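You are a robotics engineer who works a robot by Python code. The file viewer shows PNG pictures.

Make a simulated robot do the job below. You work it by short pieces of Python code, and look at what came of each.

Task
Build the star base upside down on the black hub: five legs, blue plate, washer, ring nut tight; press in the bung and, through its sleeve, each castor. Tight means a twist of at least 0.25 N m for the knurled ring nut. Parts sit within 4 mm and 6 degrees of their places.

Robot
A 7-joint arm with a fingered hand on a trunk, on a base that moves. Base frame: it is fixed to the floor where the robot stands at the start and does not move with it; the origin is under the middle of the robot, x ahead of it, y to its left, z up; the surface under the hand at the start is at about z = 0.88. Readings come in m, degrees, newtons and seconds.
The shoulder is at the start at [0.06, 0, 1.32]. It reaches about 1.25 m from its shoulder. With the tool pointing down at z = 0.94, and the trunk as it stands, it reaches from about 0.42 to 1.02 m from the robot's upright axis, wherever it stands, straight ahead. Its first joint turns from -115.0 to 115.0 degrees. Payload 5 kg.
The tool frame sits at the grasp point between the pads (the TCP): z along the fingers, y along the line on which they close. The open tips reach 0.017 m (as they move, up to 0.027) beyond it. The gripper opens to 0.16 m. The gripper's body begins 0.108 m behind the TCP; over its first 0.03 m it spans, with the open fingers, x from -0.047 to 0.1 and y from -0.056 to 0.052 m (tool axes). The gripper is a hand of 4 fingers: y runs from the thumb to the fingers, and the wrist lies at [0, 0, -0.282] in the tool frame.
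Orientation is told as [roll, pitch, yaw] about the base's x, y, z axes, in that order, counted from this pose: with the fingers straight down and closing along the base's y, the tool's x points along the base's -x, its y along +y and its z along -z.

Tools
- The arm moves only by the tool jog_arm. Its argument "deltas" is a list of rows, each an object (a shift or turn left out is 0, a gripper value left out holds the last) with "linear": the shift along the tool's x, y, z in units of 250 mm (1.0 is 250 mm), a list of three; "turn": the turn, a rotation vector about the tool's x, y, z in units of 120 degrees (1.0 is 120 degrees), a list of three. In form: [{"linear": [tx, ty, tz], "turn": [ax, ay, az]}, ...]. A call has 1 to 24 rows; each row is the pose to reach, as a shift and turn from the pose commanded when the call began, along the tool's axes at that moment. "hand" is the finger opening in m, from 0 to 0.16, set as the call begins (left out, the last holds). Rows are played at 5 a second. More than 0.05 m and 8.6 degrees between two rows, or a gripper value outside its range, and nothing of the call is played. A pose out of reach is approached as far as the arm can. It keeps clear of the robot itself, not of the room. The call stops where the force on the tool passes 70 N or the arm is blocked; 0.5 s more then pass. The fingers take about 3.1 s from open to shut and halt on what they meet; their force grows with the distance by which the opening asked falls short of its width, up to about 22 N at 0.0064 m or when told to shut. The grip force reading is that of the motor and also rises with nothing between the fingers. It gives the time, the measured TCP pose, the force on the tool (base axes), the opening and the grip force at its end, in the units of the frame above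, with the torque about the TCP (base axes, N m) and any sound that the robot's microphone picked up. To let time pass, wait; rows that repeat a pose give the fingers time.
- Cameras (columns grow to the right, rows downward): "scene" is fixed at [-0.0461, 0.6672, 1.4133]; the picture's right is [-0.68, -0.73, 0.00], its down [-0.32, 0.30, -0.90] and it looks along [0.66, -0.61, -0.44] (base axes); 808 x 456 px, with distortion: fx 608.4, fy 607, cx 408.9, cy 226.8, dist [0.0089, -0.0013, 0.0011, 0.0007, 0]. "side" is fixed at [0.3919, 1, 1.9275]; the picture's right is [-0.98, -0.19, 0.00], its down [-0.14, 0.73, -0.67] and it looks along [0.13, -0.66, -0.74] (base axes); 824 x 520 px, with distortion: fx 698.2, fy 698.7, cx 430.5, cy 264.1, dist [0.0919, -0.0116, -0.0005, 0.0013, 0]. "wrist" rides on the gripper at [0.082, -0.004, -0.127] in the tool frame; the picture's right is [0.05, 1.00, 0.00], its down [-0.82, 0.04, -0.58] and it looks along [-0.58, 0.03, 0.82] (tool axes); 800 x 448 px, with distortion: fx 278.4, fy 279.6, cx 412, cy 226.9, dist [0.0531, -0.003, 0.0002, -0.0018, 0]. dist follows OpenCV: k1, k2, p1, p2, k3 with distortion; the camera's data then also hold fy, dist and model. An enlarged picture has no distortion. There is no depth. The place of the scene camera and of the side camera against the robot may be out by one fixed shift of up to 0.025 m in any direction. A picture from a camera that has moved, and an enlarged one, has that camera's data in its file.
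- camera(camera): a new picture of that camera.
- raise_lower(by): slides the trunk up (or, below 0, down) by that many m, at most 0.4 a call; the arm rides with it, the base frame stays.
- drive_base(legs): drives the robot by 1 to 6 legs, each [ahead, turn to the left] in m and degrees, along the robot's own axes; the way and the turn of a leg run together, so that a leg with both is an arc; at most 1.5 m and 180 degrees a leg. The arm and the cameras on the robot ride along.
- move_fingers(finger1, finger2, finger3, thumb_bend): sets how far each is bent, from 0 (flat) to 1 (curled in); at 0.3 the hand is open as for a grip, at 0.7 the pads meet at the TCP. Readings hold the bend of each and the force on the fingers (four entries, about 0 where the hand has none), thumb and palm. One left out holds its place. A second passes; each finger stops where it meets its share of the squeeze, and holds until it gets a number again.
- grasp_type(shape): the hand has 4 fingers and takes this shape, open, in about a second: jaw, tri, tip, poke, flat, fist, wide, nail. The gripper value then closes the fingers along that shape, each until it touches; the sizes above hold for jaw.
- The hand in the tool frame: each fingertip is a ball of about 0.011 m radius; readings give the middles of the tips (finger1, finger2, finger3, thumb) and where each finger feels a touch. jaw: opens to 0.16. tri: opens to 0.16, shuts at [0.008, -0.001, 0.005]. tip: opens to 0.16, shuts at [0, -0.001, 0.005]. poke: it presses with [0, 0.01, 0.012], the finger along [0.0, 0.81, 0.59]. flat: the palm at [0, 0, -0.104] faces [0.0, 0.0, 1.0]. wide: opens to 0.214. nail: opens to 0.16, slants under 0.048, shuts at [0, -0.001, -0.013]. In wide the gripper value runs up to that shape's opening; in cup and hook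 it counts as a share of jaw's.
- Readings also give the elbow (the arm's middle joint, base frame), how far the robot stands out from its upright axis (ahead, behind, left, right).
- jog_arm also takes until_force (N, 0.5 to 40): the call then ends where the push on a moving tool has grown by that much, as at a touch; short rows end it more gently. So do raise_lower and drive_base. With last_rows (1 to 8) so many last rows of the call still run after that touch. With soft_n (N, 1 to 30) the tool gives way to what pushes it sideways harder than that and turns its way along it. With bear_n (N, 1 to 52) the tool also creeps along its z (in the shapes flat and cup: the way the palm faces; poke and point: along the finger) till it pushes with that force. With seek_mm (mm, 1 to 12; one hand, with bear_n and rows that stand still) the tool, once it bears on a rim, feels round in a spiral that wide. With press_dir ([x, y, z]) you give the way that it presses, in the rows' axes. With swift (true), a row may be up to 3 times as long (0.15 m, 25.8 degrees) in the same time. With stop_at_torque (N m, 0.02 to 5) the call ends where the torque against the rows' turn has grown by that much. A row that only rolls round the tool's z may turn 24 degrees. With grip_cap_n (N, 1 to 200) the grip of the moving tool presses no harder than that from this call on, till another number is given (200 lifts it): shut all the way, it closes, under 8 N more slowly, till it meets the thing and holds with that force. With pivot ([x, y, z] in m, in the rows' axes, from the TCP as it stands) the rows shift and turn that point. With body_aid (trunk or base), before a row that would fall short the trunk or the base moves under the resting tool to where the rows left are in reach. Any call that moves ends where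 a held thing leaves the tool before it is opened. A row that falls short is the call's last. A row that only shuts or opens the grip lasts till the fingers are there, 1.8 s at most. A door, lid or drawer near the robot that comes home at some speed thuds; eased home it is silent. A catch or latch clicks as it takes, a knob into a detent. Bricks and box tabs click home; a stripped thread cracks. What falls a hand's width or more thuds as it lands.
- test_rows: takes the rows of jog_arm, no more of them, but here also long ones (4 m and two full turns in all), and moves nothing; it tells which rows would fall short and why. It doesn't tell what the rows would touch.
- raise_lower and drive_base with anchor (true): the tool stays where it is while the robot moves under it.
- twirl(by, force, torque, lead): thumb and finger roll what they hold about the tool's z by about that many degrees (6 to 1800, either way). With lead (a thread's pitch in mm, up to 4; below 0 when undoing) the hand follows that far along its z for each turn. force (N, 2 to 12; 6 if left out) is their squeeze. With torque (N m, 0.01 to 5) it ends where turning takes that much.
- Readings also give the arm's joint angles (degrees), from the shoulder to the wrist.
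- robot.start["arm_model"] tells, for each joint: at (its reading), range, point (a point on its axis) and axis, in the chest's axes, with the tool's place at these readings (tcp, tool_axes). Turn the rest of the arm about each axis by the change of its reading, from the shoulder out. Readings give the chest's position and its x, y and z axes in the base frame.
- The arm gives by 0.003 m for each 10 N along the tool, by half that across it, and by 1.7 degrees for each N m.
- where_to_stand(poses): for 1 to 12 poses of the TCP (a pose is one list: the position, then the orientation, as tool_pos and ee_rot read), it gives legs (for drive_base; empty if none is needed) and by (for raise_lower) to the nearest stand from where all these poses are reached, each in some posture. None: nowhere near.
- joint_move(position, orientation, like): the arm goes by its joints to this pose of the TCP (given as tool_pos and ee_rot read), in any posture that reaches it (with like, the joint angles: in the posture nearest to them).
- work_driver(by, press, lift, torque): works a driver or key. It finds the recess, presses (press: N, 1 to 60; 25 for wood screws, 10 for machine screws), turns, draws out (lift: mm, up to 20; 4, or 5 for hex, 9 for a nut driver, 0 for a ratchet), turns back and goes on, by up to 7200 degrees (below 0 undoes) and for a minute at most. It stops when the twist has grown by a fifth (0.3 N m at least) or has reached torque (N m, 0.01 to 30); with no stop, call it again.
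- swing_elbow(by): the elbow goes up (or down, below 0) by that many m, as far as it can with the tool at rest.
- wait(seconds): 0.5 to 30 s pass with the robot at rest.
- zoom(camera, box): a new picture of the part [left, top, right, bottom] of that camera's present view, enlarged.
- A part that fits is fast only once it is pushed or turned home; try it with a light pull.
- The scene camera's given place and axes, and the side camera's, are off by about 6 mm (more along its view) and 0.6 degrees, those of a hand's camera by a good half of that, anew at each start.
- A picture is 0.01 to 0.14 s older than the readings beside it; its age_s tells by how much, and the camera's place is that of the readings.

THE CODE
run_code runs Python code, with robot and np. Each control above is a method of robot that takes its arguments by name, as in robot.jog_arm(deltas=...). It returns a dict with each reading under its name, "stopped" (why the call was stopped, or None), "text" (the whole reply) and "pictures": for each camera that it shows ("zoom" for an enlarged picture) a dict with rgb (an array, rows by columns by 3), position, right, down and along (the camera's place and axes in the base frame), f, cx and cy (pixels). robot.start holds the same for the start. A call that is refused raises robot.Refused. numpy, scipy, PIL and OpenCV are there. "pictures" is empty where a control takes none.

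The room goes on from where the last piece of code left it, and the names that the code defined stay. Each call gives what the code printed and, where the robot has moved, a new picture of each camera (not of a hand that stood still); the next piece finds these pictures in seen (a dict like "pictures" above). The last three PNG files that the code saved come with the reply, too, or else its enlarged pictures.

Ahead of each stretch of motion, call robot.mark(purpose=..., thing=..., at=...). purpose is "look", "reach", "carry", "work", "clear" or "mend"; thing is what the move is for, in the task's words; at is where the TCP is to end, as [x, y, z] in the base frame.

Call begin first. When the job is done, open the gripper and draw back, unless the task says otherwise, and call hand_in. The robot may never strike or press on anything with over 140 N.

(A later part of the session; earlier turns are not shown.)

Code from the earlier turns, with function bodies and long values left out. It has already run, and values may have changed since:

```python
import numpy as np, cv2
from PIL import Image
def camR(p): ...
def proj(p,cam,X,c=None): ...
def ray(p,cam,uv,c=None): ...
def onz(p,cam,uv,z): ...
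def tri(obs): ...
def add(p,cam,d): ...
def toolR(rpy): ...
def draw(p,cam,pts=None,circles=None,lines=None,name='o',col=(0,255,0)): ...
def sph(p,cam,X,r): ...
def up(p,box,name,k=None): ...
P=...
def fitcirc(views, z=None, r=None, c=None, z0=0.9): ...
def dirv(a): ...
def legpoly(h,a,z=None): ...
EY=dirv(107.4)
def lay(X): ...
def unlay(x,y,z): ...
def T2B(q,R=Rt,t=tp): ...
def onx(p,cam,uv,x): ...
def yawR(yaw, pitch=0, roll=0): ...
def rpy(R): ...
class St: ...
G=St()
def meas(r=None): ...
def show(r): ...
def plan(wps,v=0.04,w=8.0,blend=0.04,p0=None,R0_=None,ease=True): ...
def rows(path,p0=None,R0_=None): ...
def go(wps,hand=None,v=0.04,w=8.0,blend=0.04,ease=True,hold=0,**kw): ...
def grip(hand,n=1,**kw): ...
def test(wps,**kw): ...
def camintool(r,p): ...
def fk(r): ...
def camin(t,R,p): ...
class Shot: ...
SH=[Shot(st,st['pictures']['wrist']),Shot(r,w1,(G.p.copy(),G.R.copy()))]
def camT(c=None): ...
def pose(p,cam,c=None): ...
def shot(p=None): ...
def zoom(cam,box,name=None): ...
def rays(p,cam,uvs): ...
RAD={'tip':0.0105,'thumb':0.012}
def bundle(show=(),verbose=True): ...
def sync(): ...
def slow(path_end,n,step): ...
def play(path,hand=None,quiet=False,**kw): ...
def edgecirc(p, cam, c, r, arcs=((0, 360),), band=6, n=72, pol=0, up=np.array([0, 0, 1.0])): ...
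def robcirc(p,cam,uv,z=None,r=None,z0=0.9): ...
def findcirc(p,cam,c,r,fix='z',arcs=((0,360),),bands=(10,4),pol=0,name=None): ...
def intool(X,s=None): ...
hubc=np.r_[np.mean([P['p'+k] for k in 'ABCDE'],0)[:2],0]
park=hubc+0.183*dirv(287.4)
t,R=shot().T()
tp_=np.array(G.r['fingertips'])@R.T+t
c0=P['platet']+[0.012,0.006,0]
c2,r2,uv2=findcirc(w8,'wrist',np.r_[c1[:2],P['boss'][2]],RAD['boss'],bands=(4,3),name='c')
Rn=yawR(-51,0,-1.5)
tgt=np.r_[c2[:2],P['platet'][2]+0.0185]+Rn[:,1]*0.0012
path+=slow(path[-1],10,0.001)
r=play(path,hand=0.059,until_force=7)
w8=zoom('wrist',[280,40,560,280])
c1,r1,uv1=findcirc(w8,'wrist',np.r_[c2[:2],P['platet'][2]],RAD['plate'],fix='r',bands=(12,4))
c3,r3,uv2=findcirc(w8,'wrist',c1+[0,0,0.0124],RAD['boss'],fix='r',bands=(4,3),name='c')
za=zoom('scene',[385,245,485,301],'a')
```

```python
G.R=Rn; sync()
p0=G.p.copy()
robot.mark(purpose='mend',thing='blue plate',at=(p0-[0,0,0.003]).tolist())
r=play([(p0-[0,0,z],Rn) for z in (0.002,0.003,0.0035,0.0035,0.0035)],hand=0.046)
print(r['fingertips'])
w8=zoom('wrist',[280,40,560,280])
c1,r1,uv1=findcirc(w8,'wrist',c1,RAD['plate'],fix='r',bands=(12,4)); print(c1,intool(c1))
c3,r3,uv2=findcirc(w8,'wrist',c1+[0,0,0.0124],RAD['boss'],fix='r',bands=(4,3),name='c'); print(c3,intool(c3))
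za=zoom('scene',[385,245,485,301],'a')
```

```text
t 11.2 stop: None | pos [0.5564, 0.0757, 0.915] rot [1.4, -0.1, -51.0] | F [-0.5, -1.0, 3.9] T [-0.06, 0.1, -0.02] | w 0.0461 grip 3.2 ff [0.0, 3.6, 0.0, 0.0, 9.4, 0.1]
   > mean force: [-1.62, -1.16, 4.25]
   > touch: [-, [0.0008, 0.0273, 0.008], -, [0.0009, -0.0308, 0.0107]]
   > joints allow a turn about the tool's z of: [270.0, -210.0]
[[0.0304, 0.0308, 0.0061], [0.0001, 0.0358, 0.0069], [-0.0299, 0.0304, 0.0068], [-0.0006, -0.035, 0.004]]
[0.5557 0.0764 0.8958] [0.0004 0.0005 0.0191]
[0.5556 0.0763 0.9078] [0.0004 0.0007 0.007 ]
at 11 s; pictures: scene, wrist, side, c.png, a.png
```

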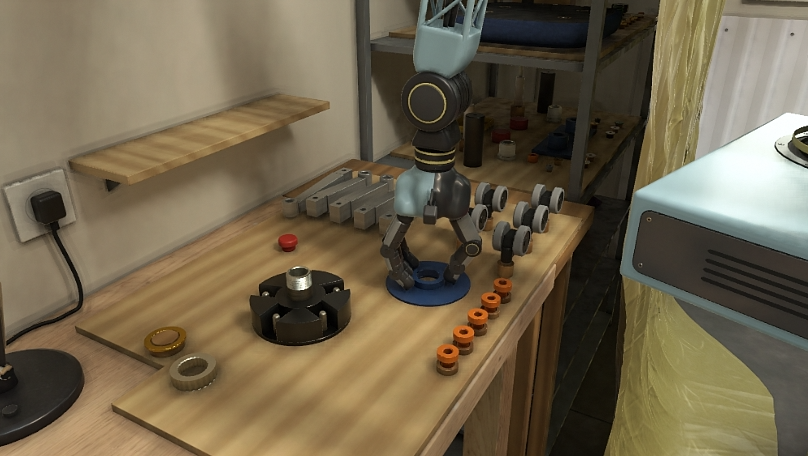

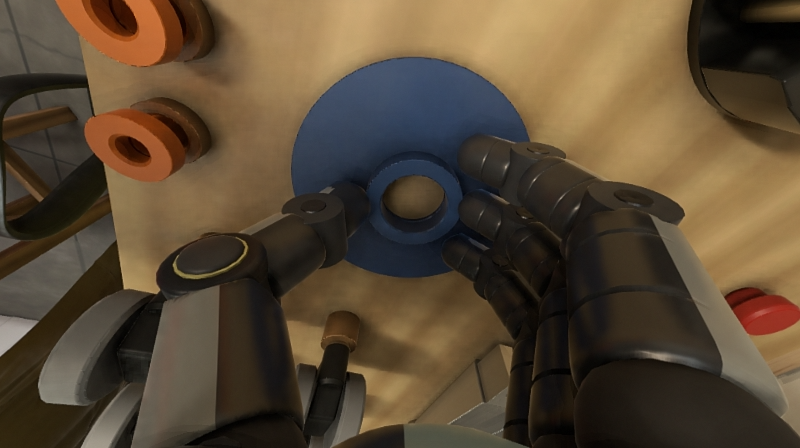

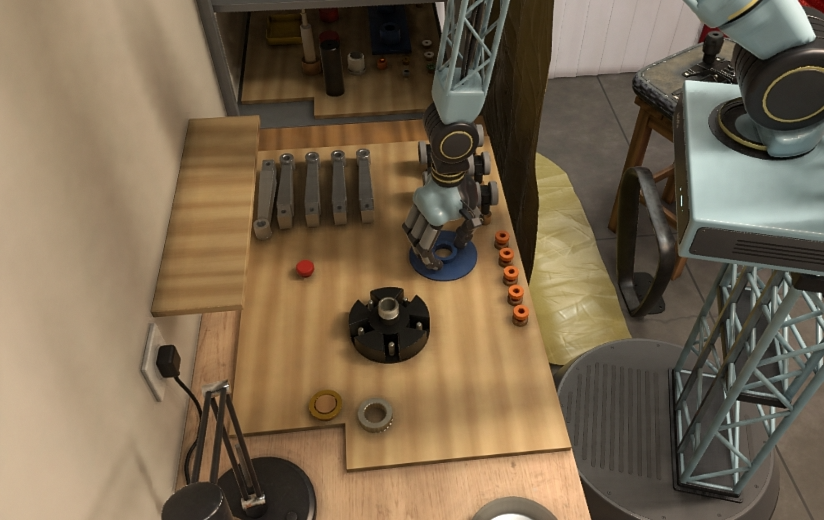

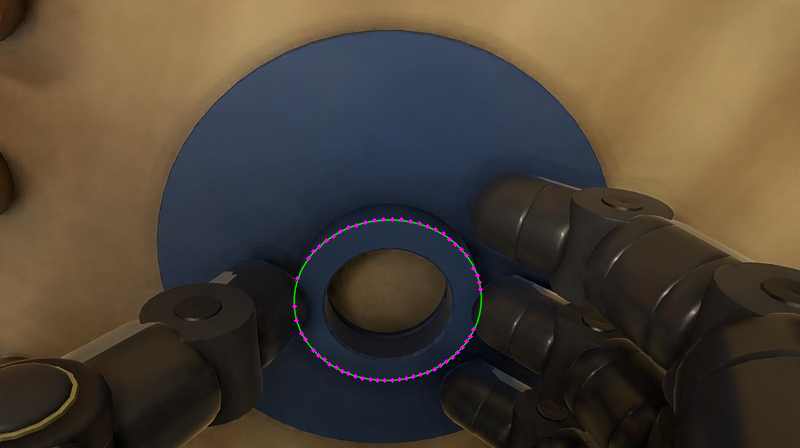

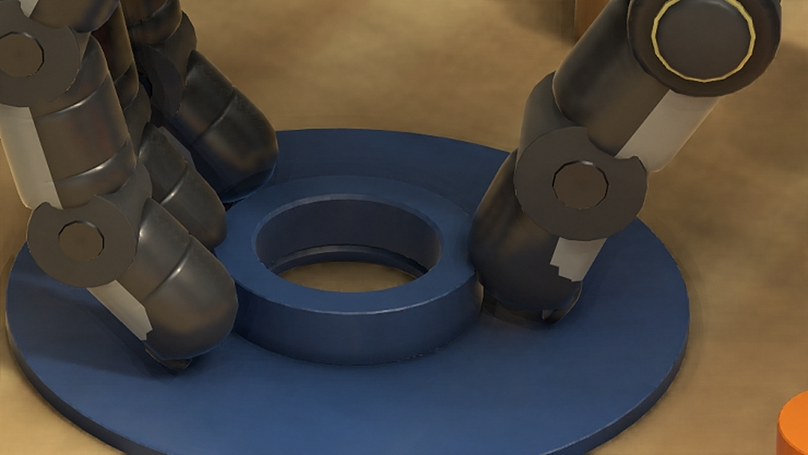

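```python
r=grip(0.0,n=1)
print(r['fingertips'],r['bend'])
w8=zoom('wrist',[280,40,560,280])
c1,r1,uv1=findcirc(w8,'wrist',c1,RAD['plate'],fix='r',bands=(12,4)); print(c1,intool(c1))
c3,r3,uv2=findcirc(w8,'wrist',c1+[0,0,0.0124],RAD['boss'],fix='r',bands=(4,3),name='c'); print(c3,intool(c3))
za=zoom('scene',[385,245,485,301],'a')
```

```text
t 12.1 stop: None | pos [0.5548, 0.0745, 0.9155] rot [1.5, -0.2, -51.0] | F [-1.8, -1.7, 4.2] T [0.03, -0.08, 0.02] | w 0.0408 grip 22.0 ff [0.2, 13.3, 0.8, 0.0, 16.5, 0.0]
   > mean force: [-1.28, -1.02, 4.44]
   > touch: [-, [-0.0006, 0.0291, 0.0072], [-0.0221, 0.0171, 0.007], [-0.0005, -0.0226, 0.006]]
   > joints allow a turn about the tool's z of: [270.0, -210.0]
[[0.0302, 0.0223, 0.004], [-0.0001, 0.0369, 0.0071], [-0.0302, 0.0222, 0.004], [0.0004, -0.0319, 0.0031]] [0.65, 0.57, 0.65, 0.59]
[0.5565 0.0762 0.8963] [0.0004 0.0025 0.0188]
[0.5564 0.0763 0.9084] [0.0004 0.0028 0.0068]
at 12 s; pictures: scene, wrist, side, c.png, a.png
```

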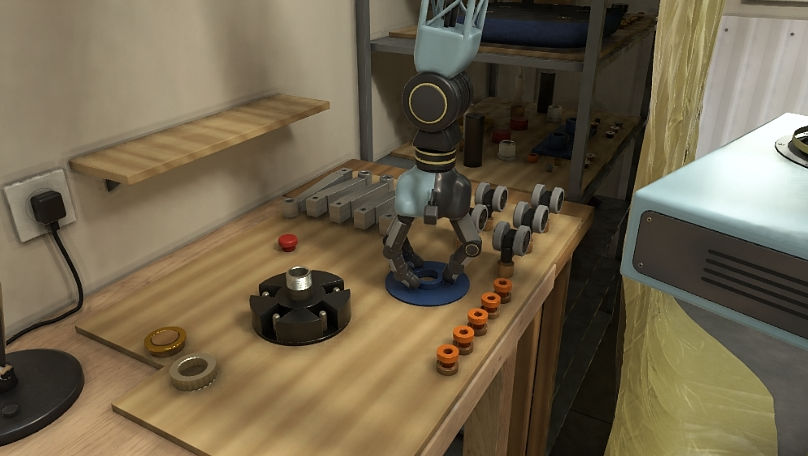

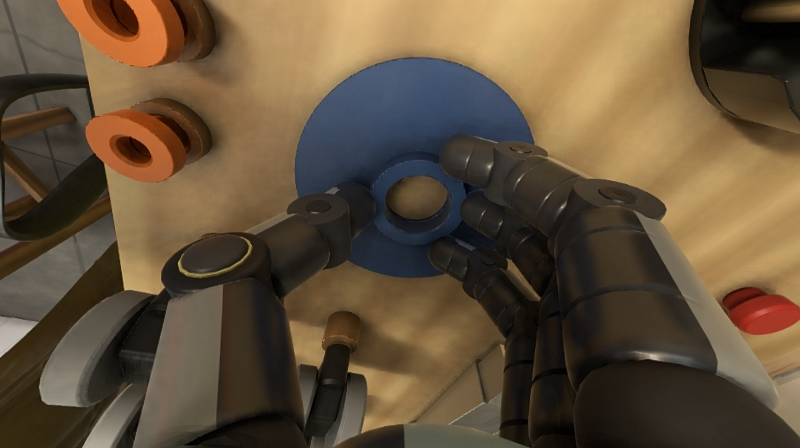

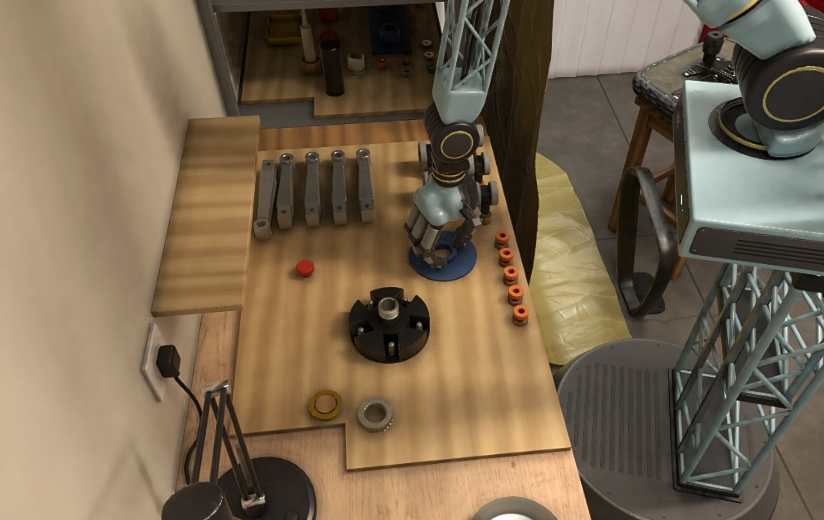

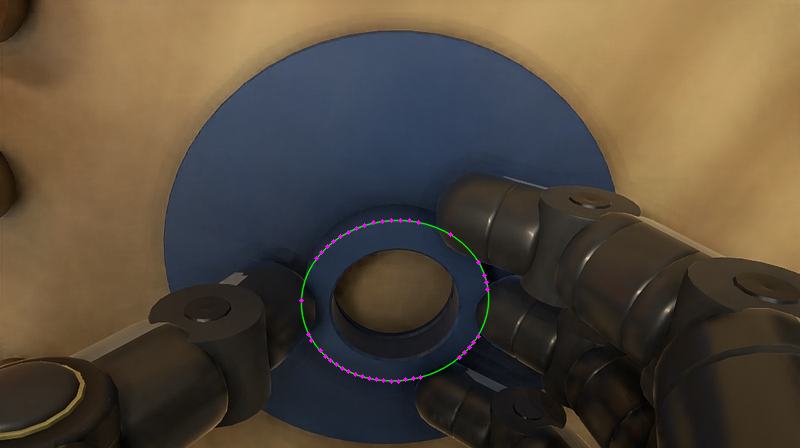

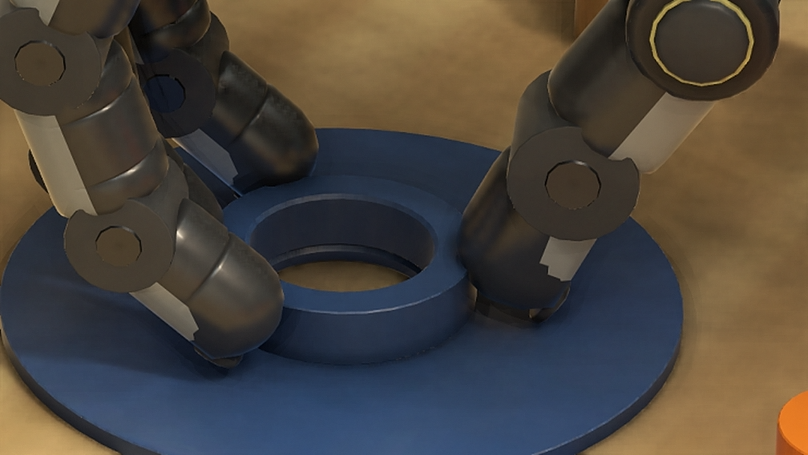

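```python
p0=G.p.copy()
robot.mark(purpose='carry',thing='blue plate',at=park.tolist())
r=play([(p0+[0,0,z],Rn) for z in (0.003,0.007,0.011,0.013,0.013,0.013)])
print(r['fingertips'])
w8=zoom('wrist',[280,40,560,280])
c1,r1,uv1=findcirc(w8,'wrist',c1+[0,0,0.01],RAD['plate'],fix='r',bands=(12,4),name='b'); print(c1,intool(c1))
c3,r3,uv2=findcirc(w8,'wrist',c1+[0,0,0.0124],RAD['boss'],fix='r',bands=(4,3),name='c'); print(c3,intool(c3))
za=zoom('scene',[380,245,480,301],'a')
```

```text
t 14.0 stop: stopped in row 6: the held thing left the tool; the commanded pose is now the measured one | pos [0.5543, 0.0742, 0.9259] rot [1.5, -0.2, -51.0] | F [0.6, -0.5, 0.2] T [-0.02, 0.01, 0.0] | w 0.0119 grip 22.5 ff [0.0, 0.1, 0.0, 0.0, 0.1, 0.0]
   > mean force: [0.09, 0.57, -1.4]
   > joints allow a turn about the tool's z of: [270.0, -210.0]
   > stopped in row 6: the held thing left the tool; the commanded pose is now the measured one
[[0.0305, 0.0107, 0.0037], [0.0, 0.0116, 0.0041], [-0.0295, 0.0096, 0.0028], [-0.0004, -0.0068, -0.0018]]
[0.5566 0.0763 0.9113] [0.0008 0.003  0.0145]
[0.557  0.0771 0.9242] [0.0012 0.0042 0.0016]
at 14 s; pictures: scene, wrist, side, b.png, c.png, a.png
```

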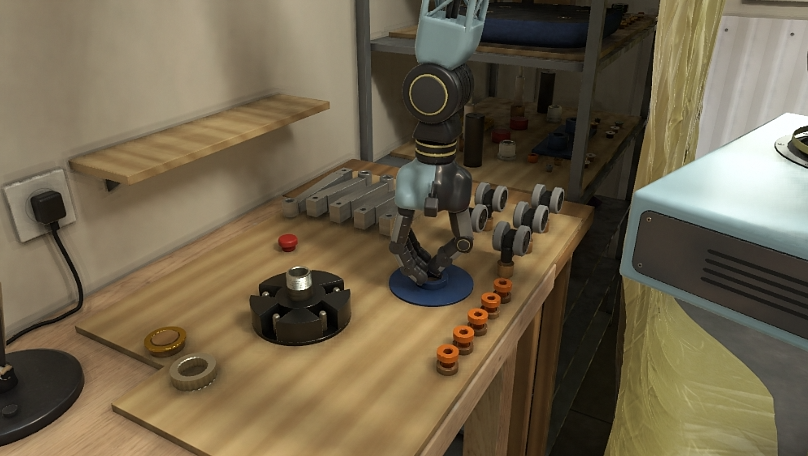

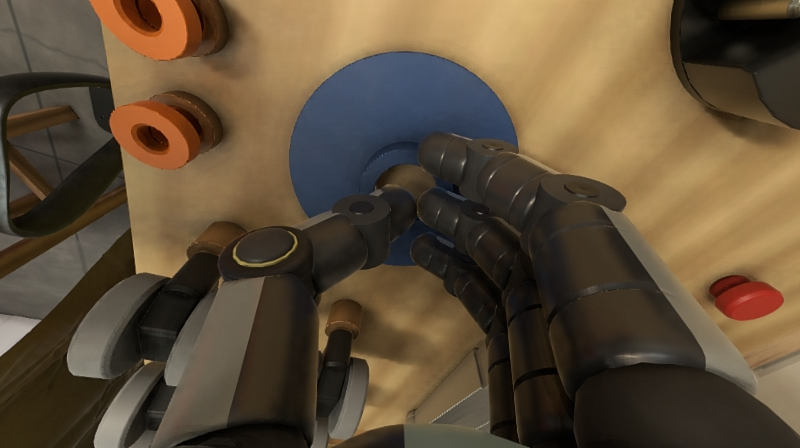

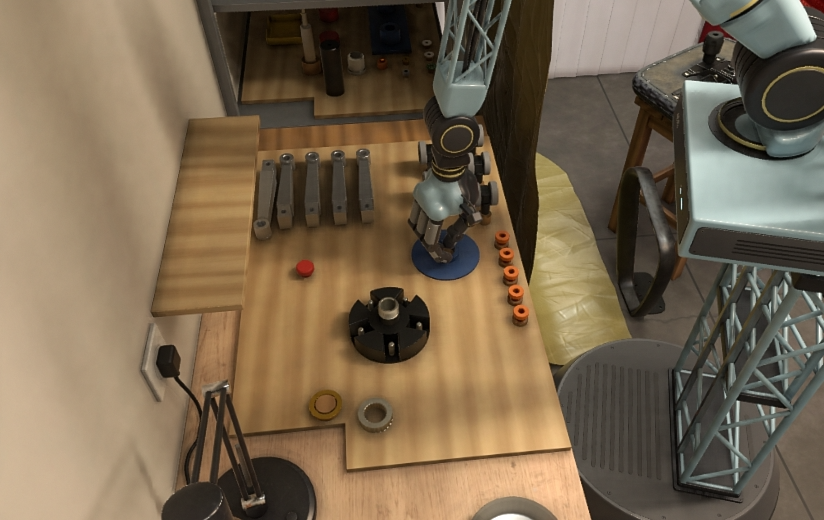

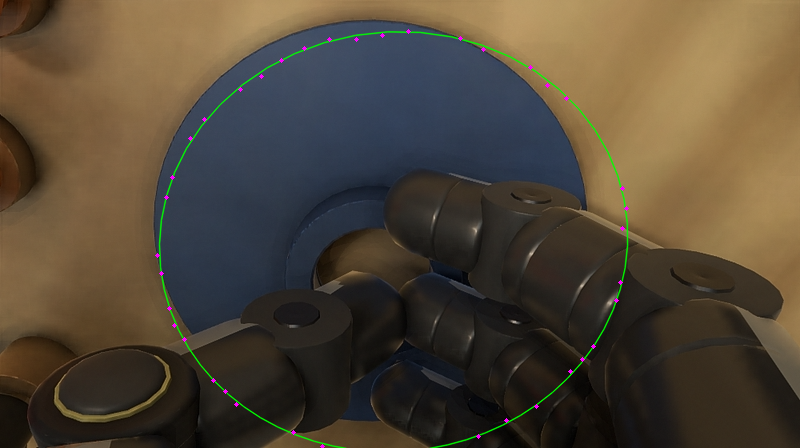

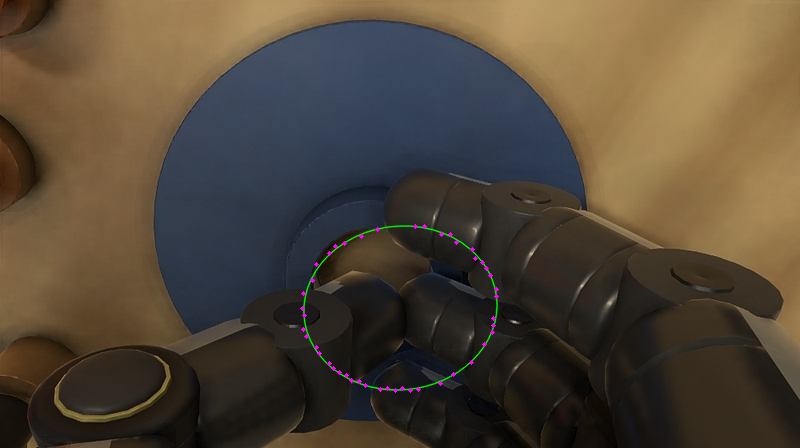

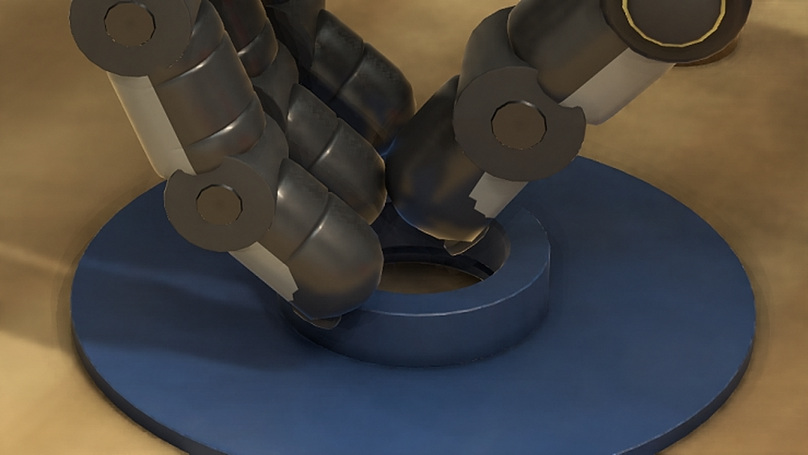

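```python
t,R=shot().T(); tp_=np.array(G.r['fingertips'])@R.T+t
draw(za,'scene',tp_,lines=[sph(za,'scene',x,0.011) for x in tp_],name='a')
w9=zoom('wrist',[330,120,500,280])
draw(w9,'wrist',tp_,lines=[sph(w9,'wrist',x,0.011) for x in tp_],name='b')
c1,r1,uv1=findcirc(w8,'wrist',np.array([0.552,0.072,0.8957]),RAD['plate'],bands=(25,10,4),name='c'); print(c1,r1,intool(c1))
print(G.r['text'])
```

```text
[0.5512 0.0726 0.8957] 0.06793158257643879 [ 0.0014 -0.0039  0.0299]
t: 14.0
tool_pos: [0.5543, 0.0742, 0.9259]
ee_rot: [1.5, -0.2, -51.0]
wrist_force: [0.6, -0.5, 0.2]
mean force: [0.09, 0.57, -1.4]
wrist_torque: [-0.02, 0.01, 0.0]
width: 0.0119
grip_force: 22.5
shape: jaw
bend: [0.71, 0.7, 0.71, 0.72]
finger forces: [0.0, 0.1, 0.0, 0.0, 0.1, 0.0]
fingertips: [[0.0305, 0.0107, 0.0037], [0.0, 0.0116, 0.0041], [-0.0295, 0.0096, 0.0028], [-0.0004, -0.0068, -0.0018]]
joint angles: [-4.1, 43.3, 4.5, 127.1, -16.5, 8.6, -15.3]
elbow: [0.432, 0.0266, 1.6538]
joints allow a turn about the tool's z of: [270.0, -210.0]
trunk travel left (down, up): [-0.675, 0.315]
robot x, y, heading: [0.0035, -0.0003, 0.1]
stands out: [0.632, 0.31, 0.35, 0.35]
chest position: [-0.0008, 0.0008, 1.3197]
chest axes: [[1.0, 0.0, -0.0001], [0.0, 1.0, -0.0001], [0.0001, 0.0001, 1.0]]
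stopped in row 6: the held thing left the tool; the commanded pose is now the measured one
at 14 s; pictures: a.png, b.png, c.png
```

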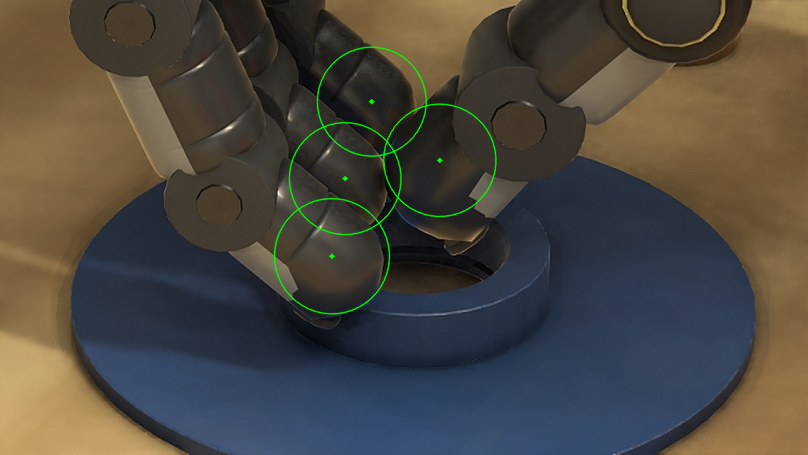

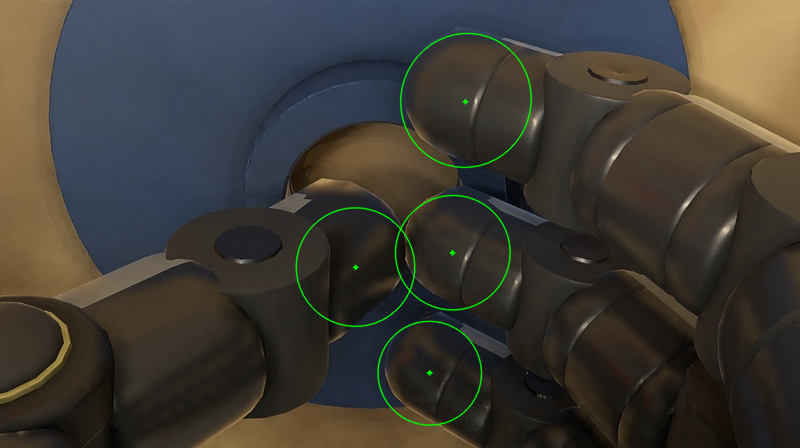

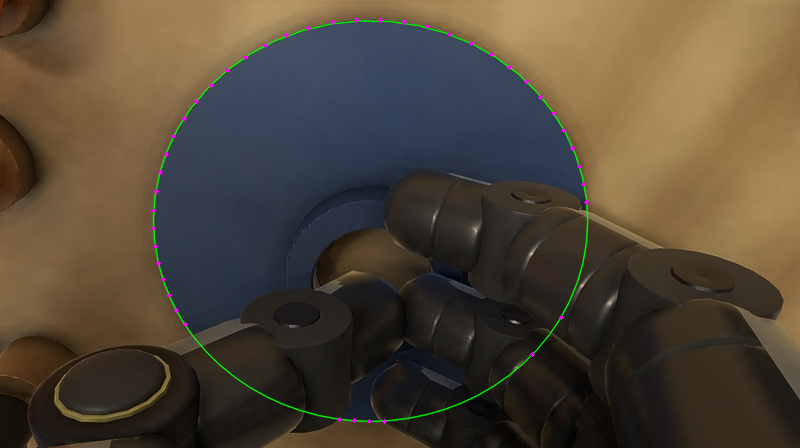

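```python
P['bossnow']=np.r_[c1[:2],P['boss'][2]]
ze1=zoom('scene',[390,340,540,456],'a')
ze2=zoom('side',[490,300,610,470],'b')
ze3=zoom('scene',[90,350,230,456],'c')
ZT=P['notch'][2]; print(ZT)
for k in ['post','v1','v5','nut','wash','notch','bung','bossnow','h1']: print(k,lay(P[k]))
```

```text
0.8921593536806618
post [0.6712 0.0794 0.9677]
v1 [0.4336 0.0816 0.9207]
v5 [ 0.4336 -0.1103  0.9207]
nut [0.7062 0.2533 0.9081]
wash [0.7862 0.2275 0.9066]
notch [0.7568 0.2572 0.8922]
bung [ 0.823  -0.0761  0.9134]
bossnow [ 0.5477 -0.0955  0.9081]
h1 [ 0.6982 -0.2138  0.9317]
at 14 s; pictures: a.png, b.png, c.png
```

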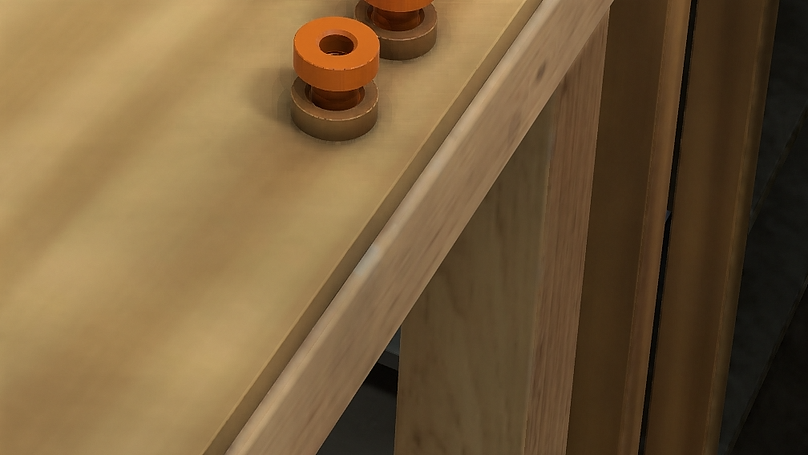

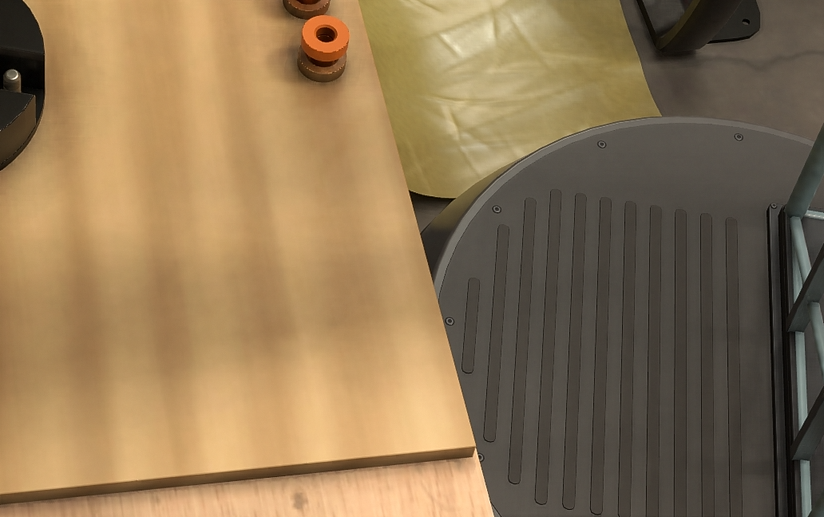

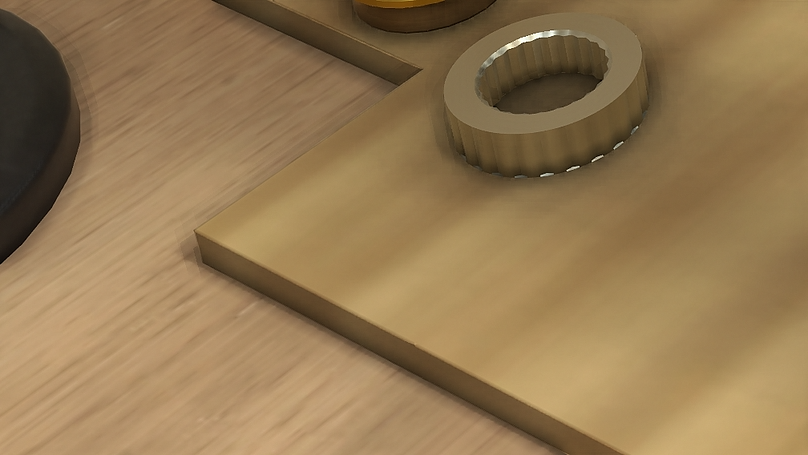

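```python
for uv in [(198,454),(370,216),(527,0)]: print('front',lay(onz(ze1,'scene',uv,ZT)))
for uv in [(358,0),(474,447)]: print('front',lay(onz(ze2,'side',uv,ZT)))
print('bench',lay(onz(ze2,'side',(494,516),ZT-0.008)),lay(onz(ze1,'scene',(236,454),ZT-0.009)))
a=onz(ze3,'scene',(194,231),ZT); print('corner',lay(a),[ (d,proj(ze3,'scene',a-[0,0,d])) for d in (0.007,0.008,0.009,0.01)])
print(lay(onz(ze3,'scene',(625,454),ZT)))
print('lamp',lay(onz(ze3,'scene',(78,100),ZT+0.01)))
```

```text
front [0.4023 0.2308 0.8922]
front [0.4018 0.1207 0.8922]
front [ 0.401  -0.0076  0.8922]
front [0.4014 0.0358 0.8922]
front [0.402  0.3373 0.8922]
bench [0.3989 0.3722 0.8842] [0.3971 0.2181 0.8832]
corner [0.7553 0.338  0.8922] [(0.007, array([[199.2322, 250.2639]])), (0.008, array([[199.976 , 253.0027]])), (0.009, array([[200.719 , 255.7383]])), (0.01, array([[201.4611, 258.4705]]))]
[0.5913 0.3374 0.8922]
lamp [0.8208 0.3249 0.9022]
at 14 s; pictures: none, as the robot has not moved
```

```python
G.R=Rn; sync()
tgt=np.r_[P['bossnow'][:2],0.9155]+Rn[:,1]*0.001
top=np.r_[tgt[:2],G.p[2]]
robot.mark(purpose='mend',thing='blue plate',at=tgt.tolist())
r=play([(top,Rn)]*5+[(tgt+[0,0,z],Rn) for z in (0.007,0.003,0.001,0)],hand=0.060)
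r=grip(0.0,n=1,grip_cap_n=7)
print(r['fingertips'])
w8=zoom('wrist',[280,40,560,280])
c1,r1,uv1=findcirc(w8,'wrist',np.r_[P['bossnow'][:2],0.8957],RAD['plate'],bands=(15,8,4),name='c'); print(c1,r1,intool(c1))
```

```text
t 16.7 stop: None | pos [0.5526, 0.0746, 0.9167] rot [1.5, -0.2, -51.0] | F [1.0, 0.6, -0.1] T [0.03, 0.02, 0.02] | w 0.0598 grip 0.1 ff [0.0, 0.1, 0.0, 0.0, 0.0, 0.0]
   > joints allow a turn about the tool's z of: [270.0, -210.0]
t 18.0 stop: None | pos [0.5527, 0.0747, 0.9169] rot [1.5, -0.2, -51.0] | F [-0.4, -0.1, -1.0] T [-0.02, 0.01, -0.02] | w 0.0413 grip 0.2 ff [0.1, 0.6, 0.0, 0.0, 0.4, 0.0]
   > mean force: [-0.07, 0.3, 0.19]
   > touch: [-, [-0.0002, 0.0248, 0.0099], -, [-0.0004, -0.027, 0.0081]]
   > joints allow a turn about the tool's z of: [270.0, -210.0]
[[0.03, 0.025, 0.0064], [0.0, 0.0351, 0.0056], [-0.0298, 0.0222, 0.0072], [-0.0002, -0.0384, 0.0047]]
[0.5519 0.0727 0.8957] 0.06810776563846316 [-0.0005 -0.0013  0.0216]
at 18 s; pictures: scene, wrist, side, c.png
```

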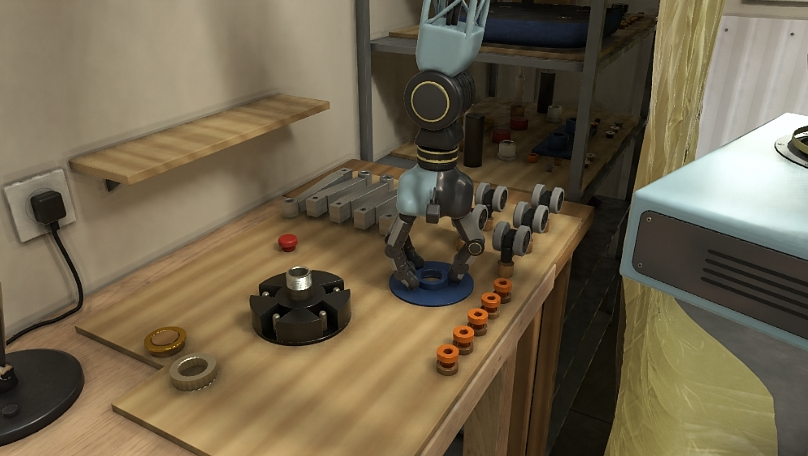

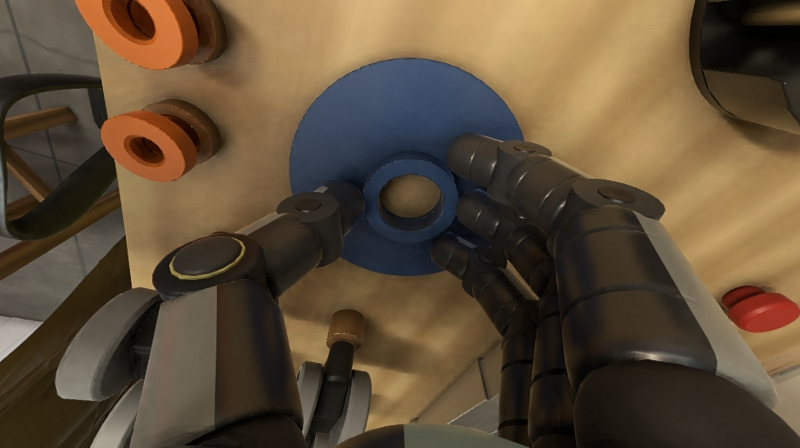

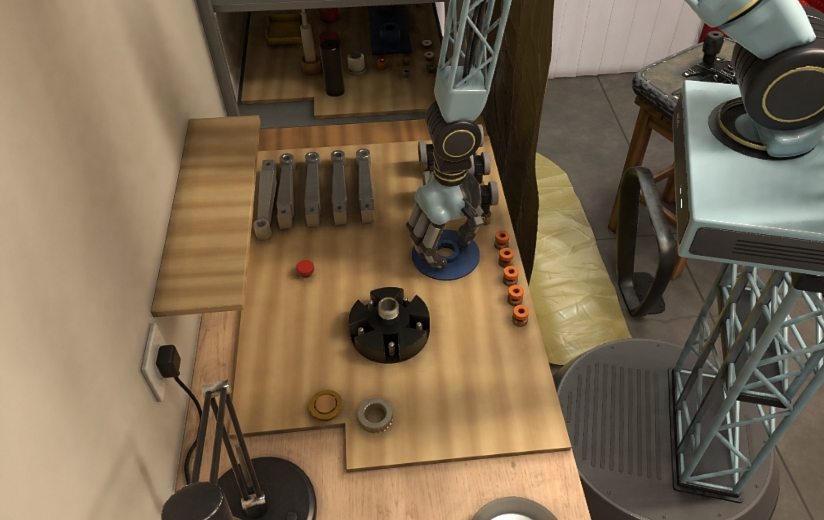

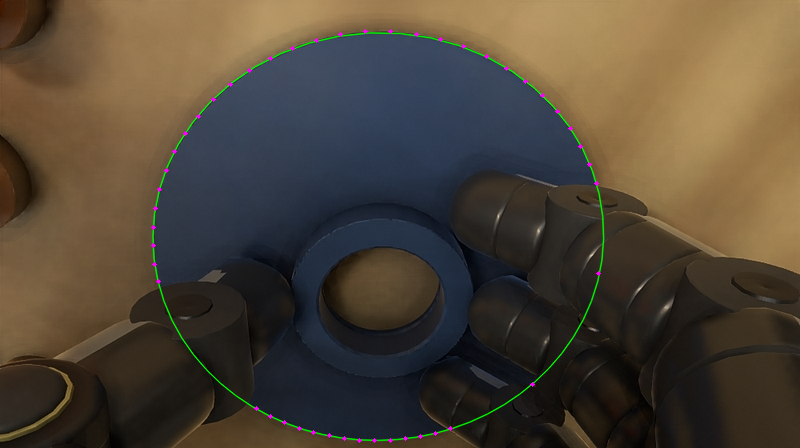

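```python
sync(); z=G.p[2]-0.0015
R17=yawR(17.4,0,-1.5); off=R17[:,1]*0.001
parkP=unlay(0.452,0.262,z)
robot.mark(purpose='carry',thing='blue plate',at=parkP.tolist())
r=go([(unlay(0.545,-0.07,z),yawR(-30,0,-1.5)),(unlay(0.535,0.0,z),R17)],v=0.018)
print(r['fingertips'])
w8=zoom('wrist',[270,40,560,290])
c1,r1,uv1=findcirc(w8,'wrist',np.r_[shot().T()[0][:2],0.8957],RAD['plate'],bands=(25,10,4),name='c'); print(lay(c1),r1,intool(c1),lay(G.p))
```

```text
t 20.5 stop: None | pos [0.51, 0.1587, 0.9155] rot [1.1, -0.2, 17.3] | F [0.6, -2.3, 4.5] T [-0.08, -0.02, -0.09] | w 0.0366 grip 7.1 ff [3.1, 0.9, 5.7, 0.1, 8.5, 0.1]
   > touch: [[0.0244, 0.0071, 0.0073], [0.0007, 0.0222, 0.0084], [-0.0227, 0.0083, 0.0073], [-0.0011, -0.0305, 0.007]]
   > joints allow a turn about the tool's z of: [330.0, -150.0]
[[0.0298, 0.0122, 0.0058], [0.0001, 0.0311, 0.0055], [-0.03, 0.0119, 0.0062], [-0.0008, -0.0416, 0.0038]]
[ 0.5328 -0.0063  0.8957] 0.0681138595385458 [ 0.0004 -0.0053  0.0202] [ 0.535  -0.      0.9158]
at 20 s; pictures: scene, wrist, side, c.png
```

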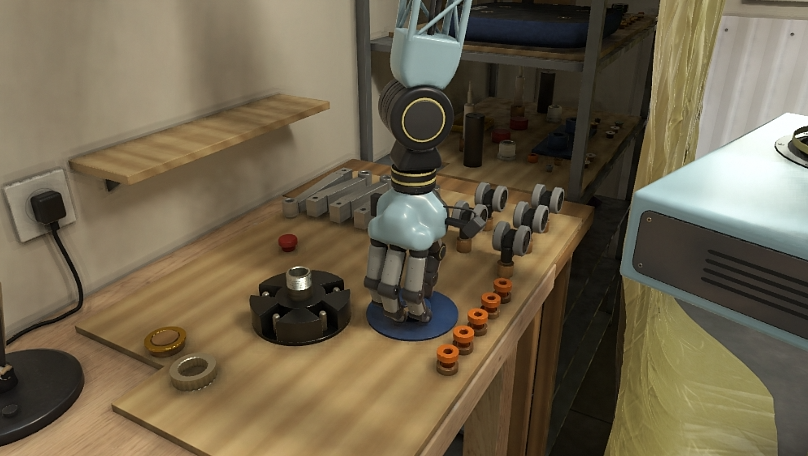

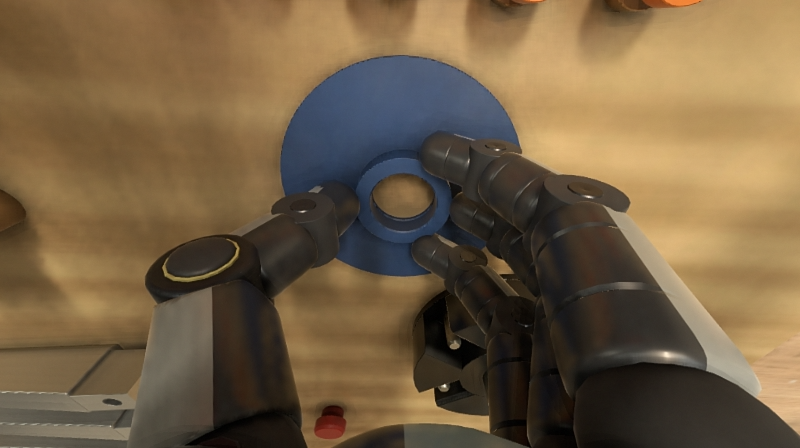

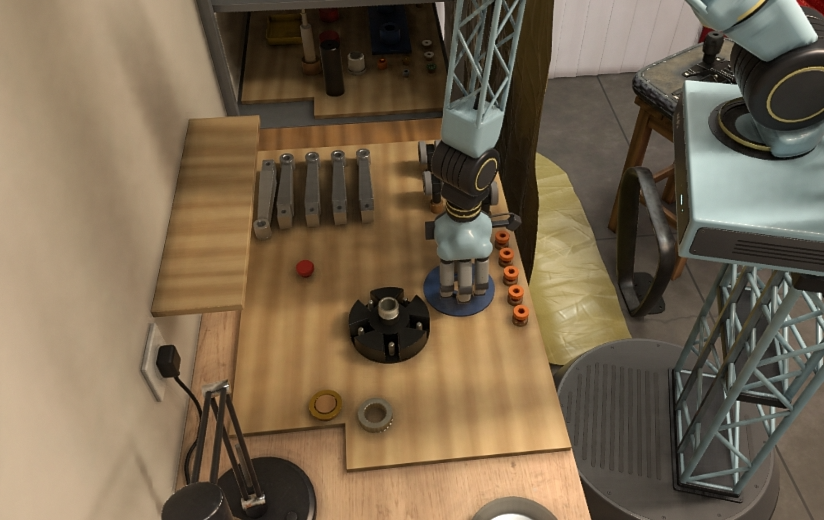

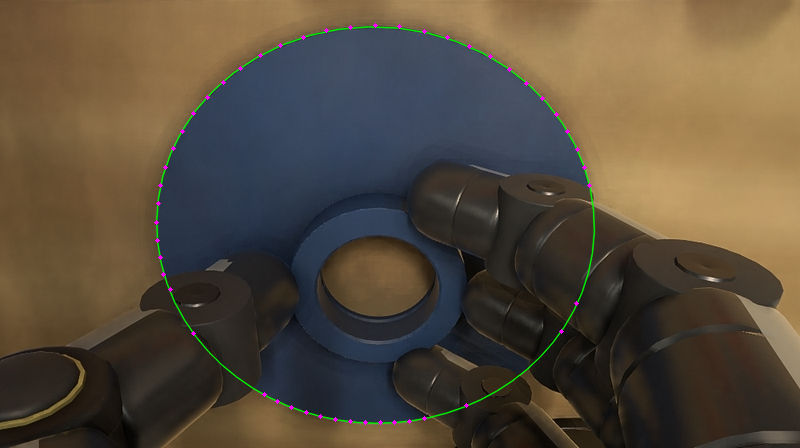

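```python
wv=zoom('wrist',[400,280,520,420],'a'); wv2=zoom('wrist',[0,330,160,448],'b')
sync(); z=G.p[2]+0.0003
o=np.array([0.0004,0.0053,0])
wp=[(unlay(*(np.array([x,y,z])+o)),None) for x,y in [(0.524,0.045),(0.524,0.108),(0.50,0.19),(0.452,0.262)]]
robot.mark(purpose='carry',thing='blue plate',at=wp[-1][0].tolist())
r=go(wp,v=0.02,blend=0.025)
print(r['fingertips'])
w8=zoom('wrist',[270,40,560,290])
c1,r1,uv1=findcirc(w8,'wrist',np.r_[(shot().T()[0]-0.005*EY)[:2],0.8957],RAD['plate'],bands=(25,10,4),name='c'); print(lay(c1),r1,intool(c1),lay(G.p))
```

```text
t 24.1 stop: None | pos [0.3549, 0.3912, 0.9164] rot [1.2, -0.2, 17.4] | F [2.7, -2.0, 3.5] T [-0.02, -0.04, 0.0] | w 0.0364 grip 6.7 ff [2.6, 0.8, 5.7, 0.0, 7.2, 0.1]
   > touch: [[0.0226, 0.0068, 0.0082], [0.0016, 0.0228, 0.0073], [-0.0231, 0.0085, 0.0082], [-0.001, -0.0311, 0.0072]]
   > joints allow a turn about the tool's z of: [300.0, -190.0]
[[0.0298, 0.0122, 0.0058], [0.0001, 0.0311, 0.0055], [-0.0298, 0.012, 0.007], [-0.0004, -0.04, 0.0042]]
[0.4557 0.2628 0.8957] 0.06824140356983877 [ 0.0001 -0.005   0.0205] [0.4524 0.2673 0.9163]
at 24 s; pictures: scene, wrist, side, a.png, b.png, c.png
```

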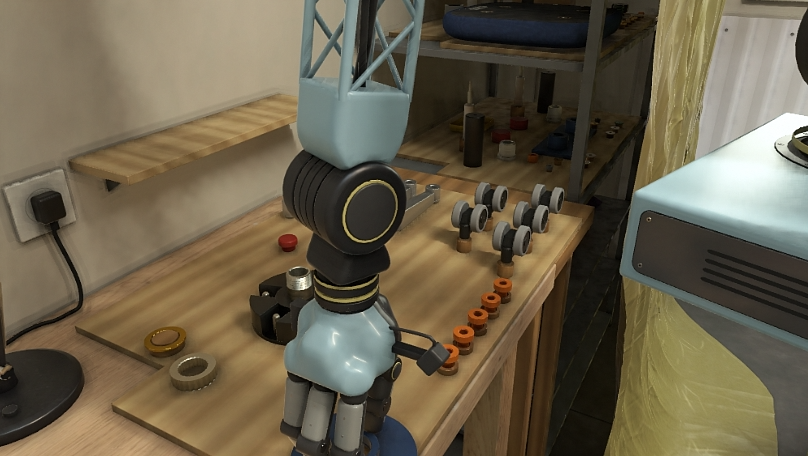

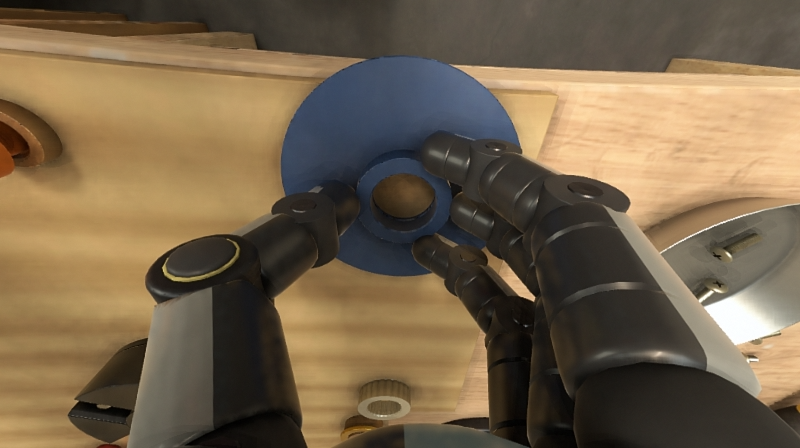

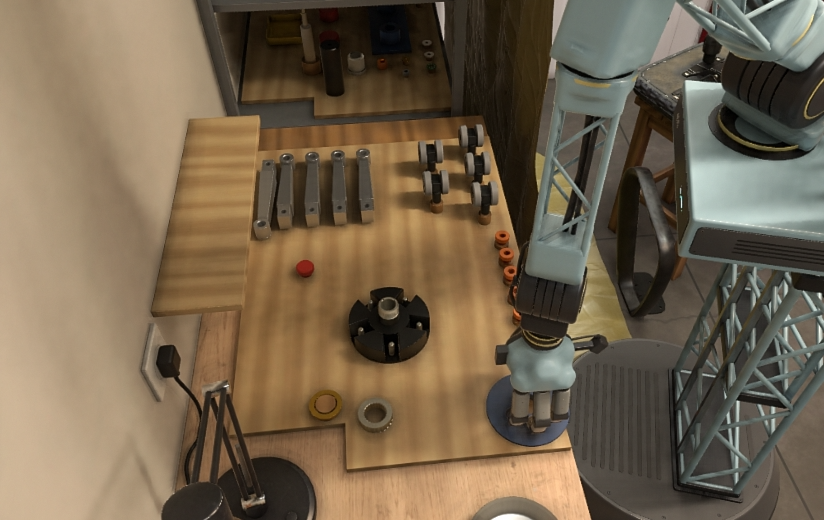

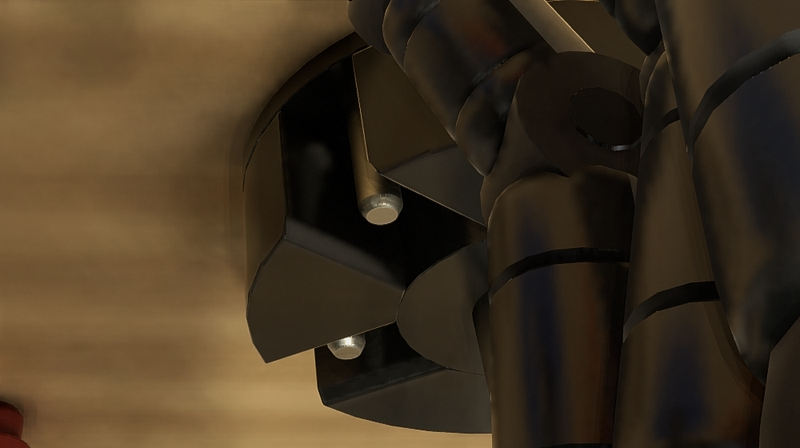

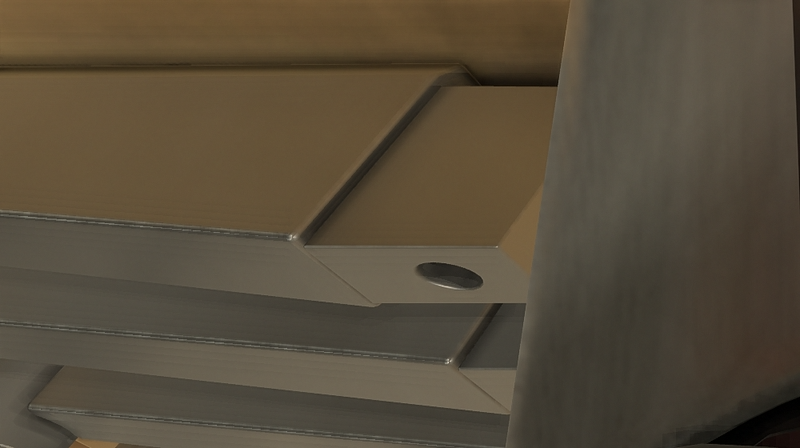

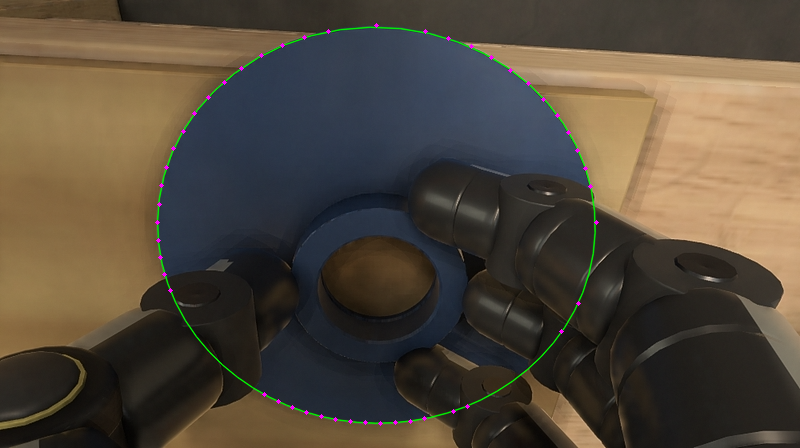

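```python
P['plateP']=c1.copy()
add(wv,'wrist',dict(pD=(381,215))); add(wv2,'wrist',dict(h1=(449,276)))
sd=robot.camera(camera='side')['pictures']['side']
for n,uv in [('elbow',(215,387)),('head',(193,505)),('head right',(226,510)),('basejoint',(253,502))]:
    print(n,[np.round(lay(onz(sd,'side',uv,z)),3).tolist() for z in (0.93,1.1,1.2,1.3)])
print('bowl',[np.round(lay(onz(sd,'side',(515,498),z)),3).tolist() for z in (0.9,0.92,0.94)])
wq=zoom('wrist',[330,360,450,440],'a'); wr=zoom('wrist',[500,60,620,150],'b'); wt=zoom('wrist',[620,170,800,380],'c')
wfull=robot.camera(camera='wrist')['pictures']['wrist']; wfull['shot']=shot()
print('bowl',[np.round(lay(onz(wfull,'wrist',(720,222),z)),3).tolist() for z in (0.9,0.92,0.94)])
```

```text
elbow [[0.961, 0.191, 0.93], [0.912, 0.304, 1.1], [0.883, 0.371, 1.2], [0.855, 0.438, 1.3]]
head [[0.971, 0.385, 0.93], [0.92, 0.465, 1.1], [0.89, 0.512, 1.2], [0.861, 0.559, 1.3]]
head right [[0.924, 0.398, 0.93], [0.881, 0.476, 1.1], [0.856, 0.521, 1.2], [0.831, 0.567, 1.3]]
basejoint [[0.887, 0.391, 0.93], [0.851, 0.47, 1.1], [0.829, 0.516, 1.2], [0.808, 0.563, 1.3]]
bowl [[0.507, 0.413, 0.9], [0.51, 0.422, 0.92], [0.513, 0.43, 0.94]]
bowl [[0.465, 0.454, 0.9], [0.452, 0.426, 0.92], [0.439, 0.398, 0.94]]
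at 24 s; pictures: a.png, b.png, c.png
```

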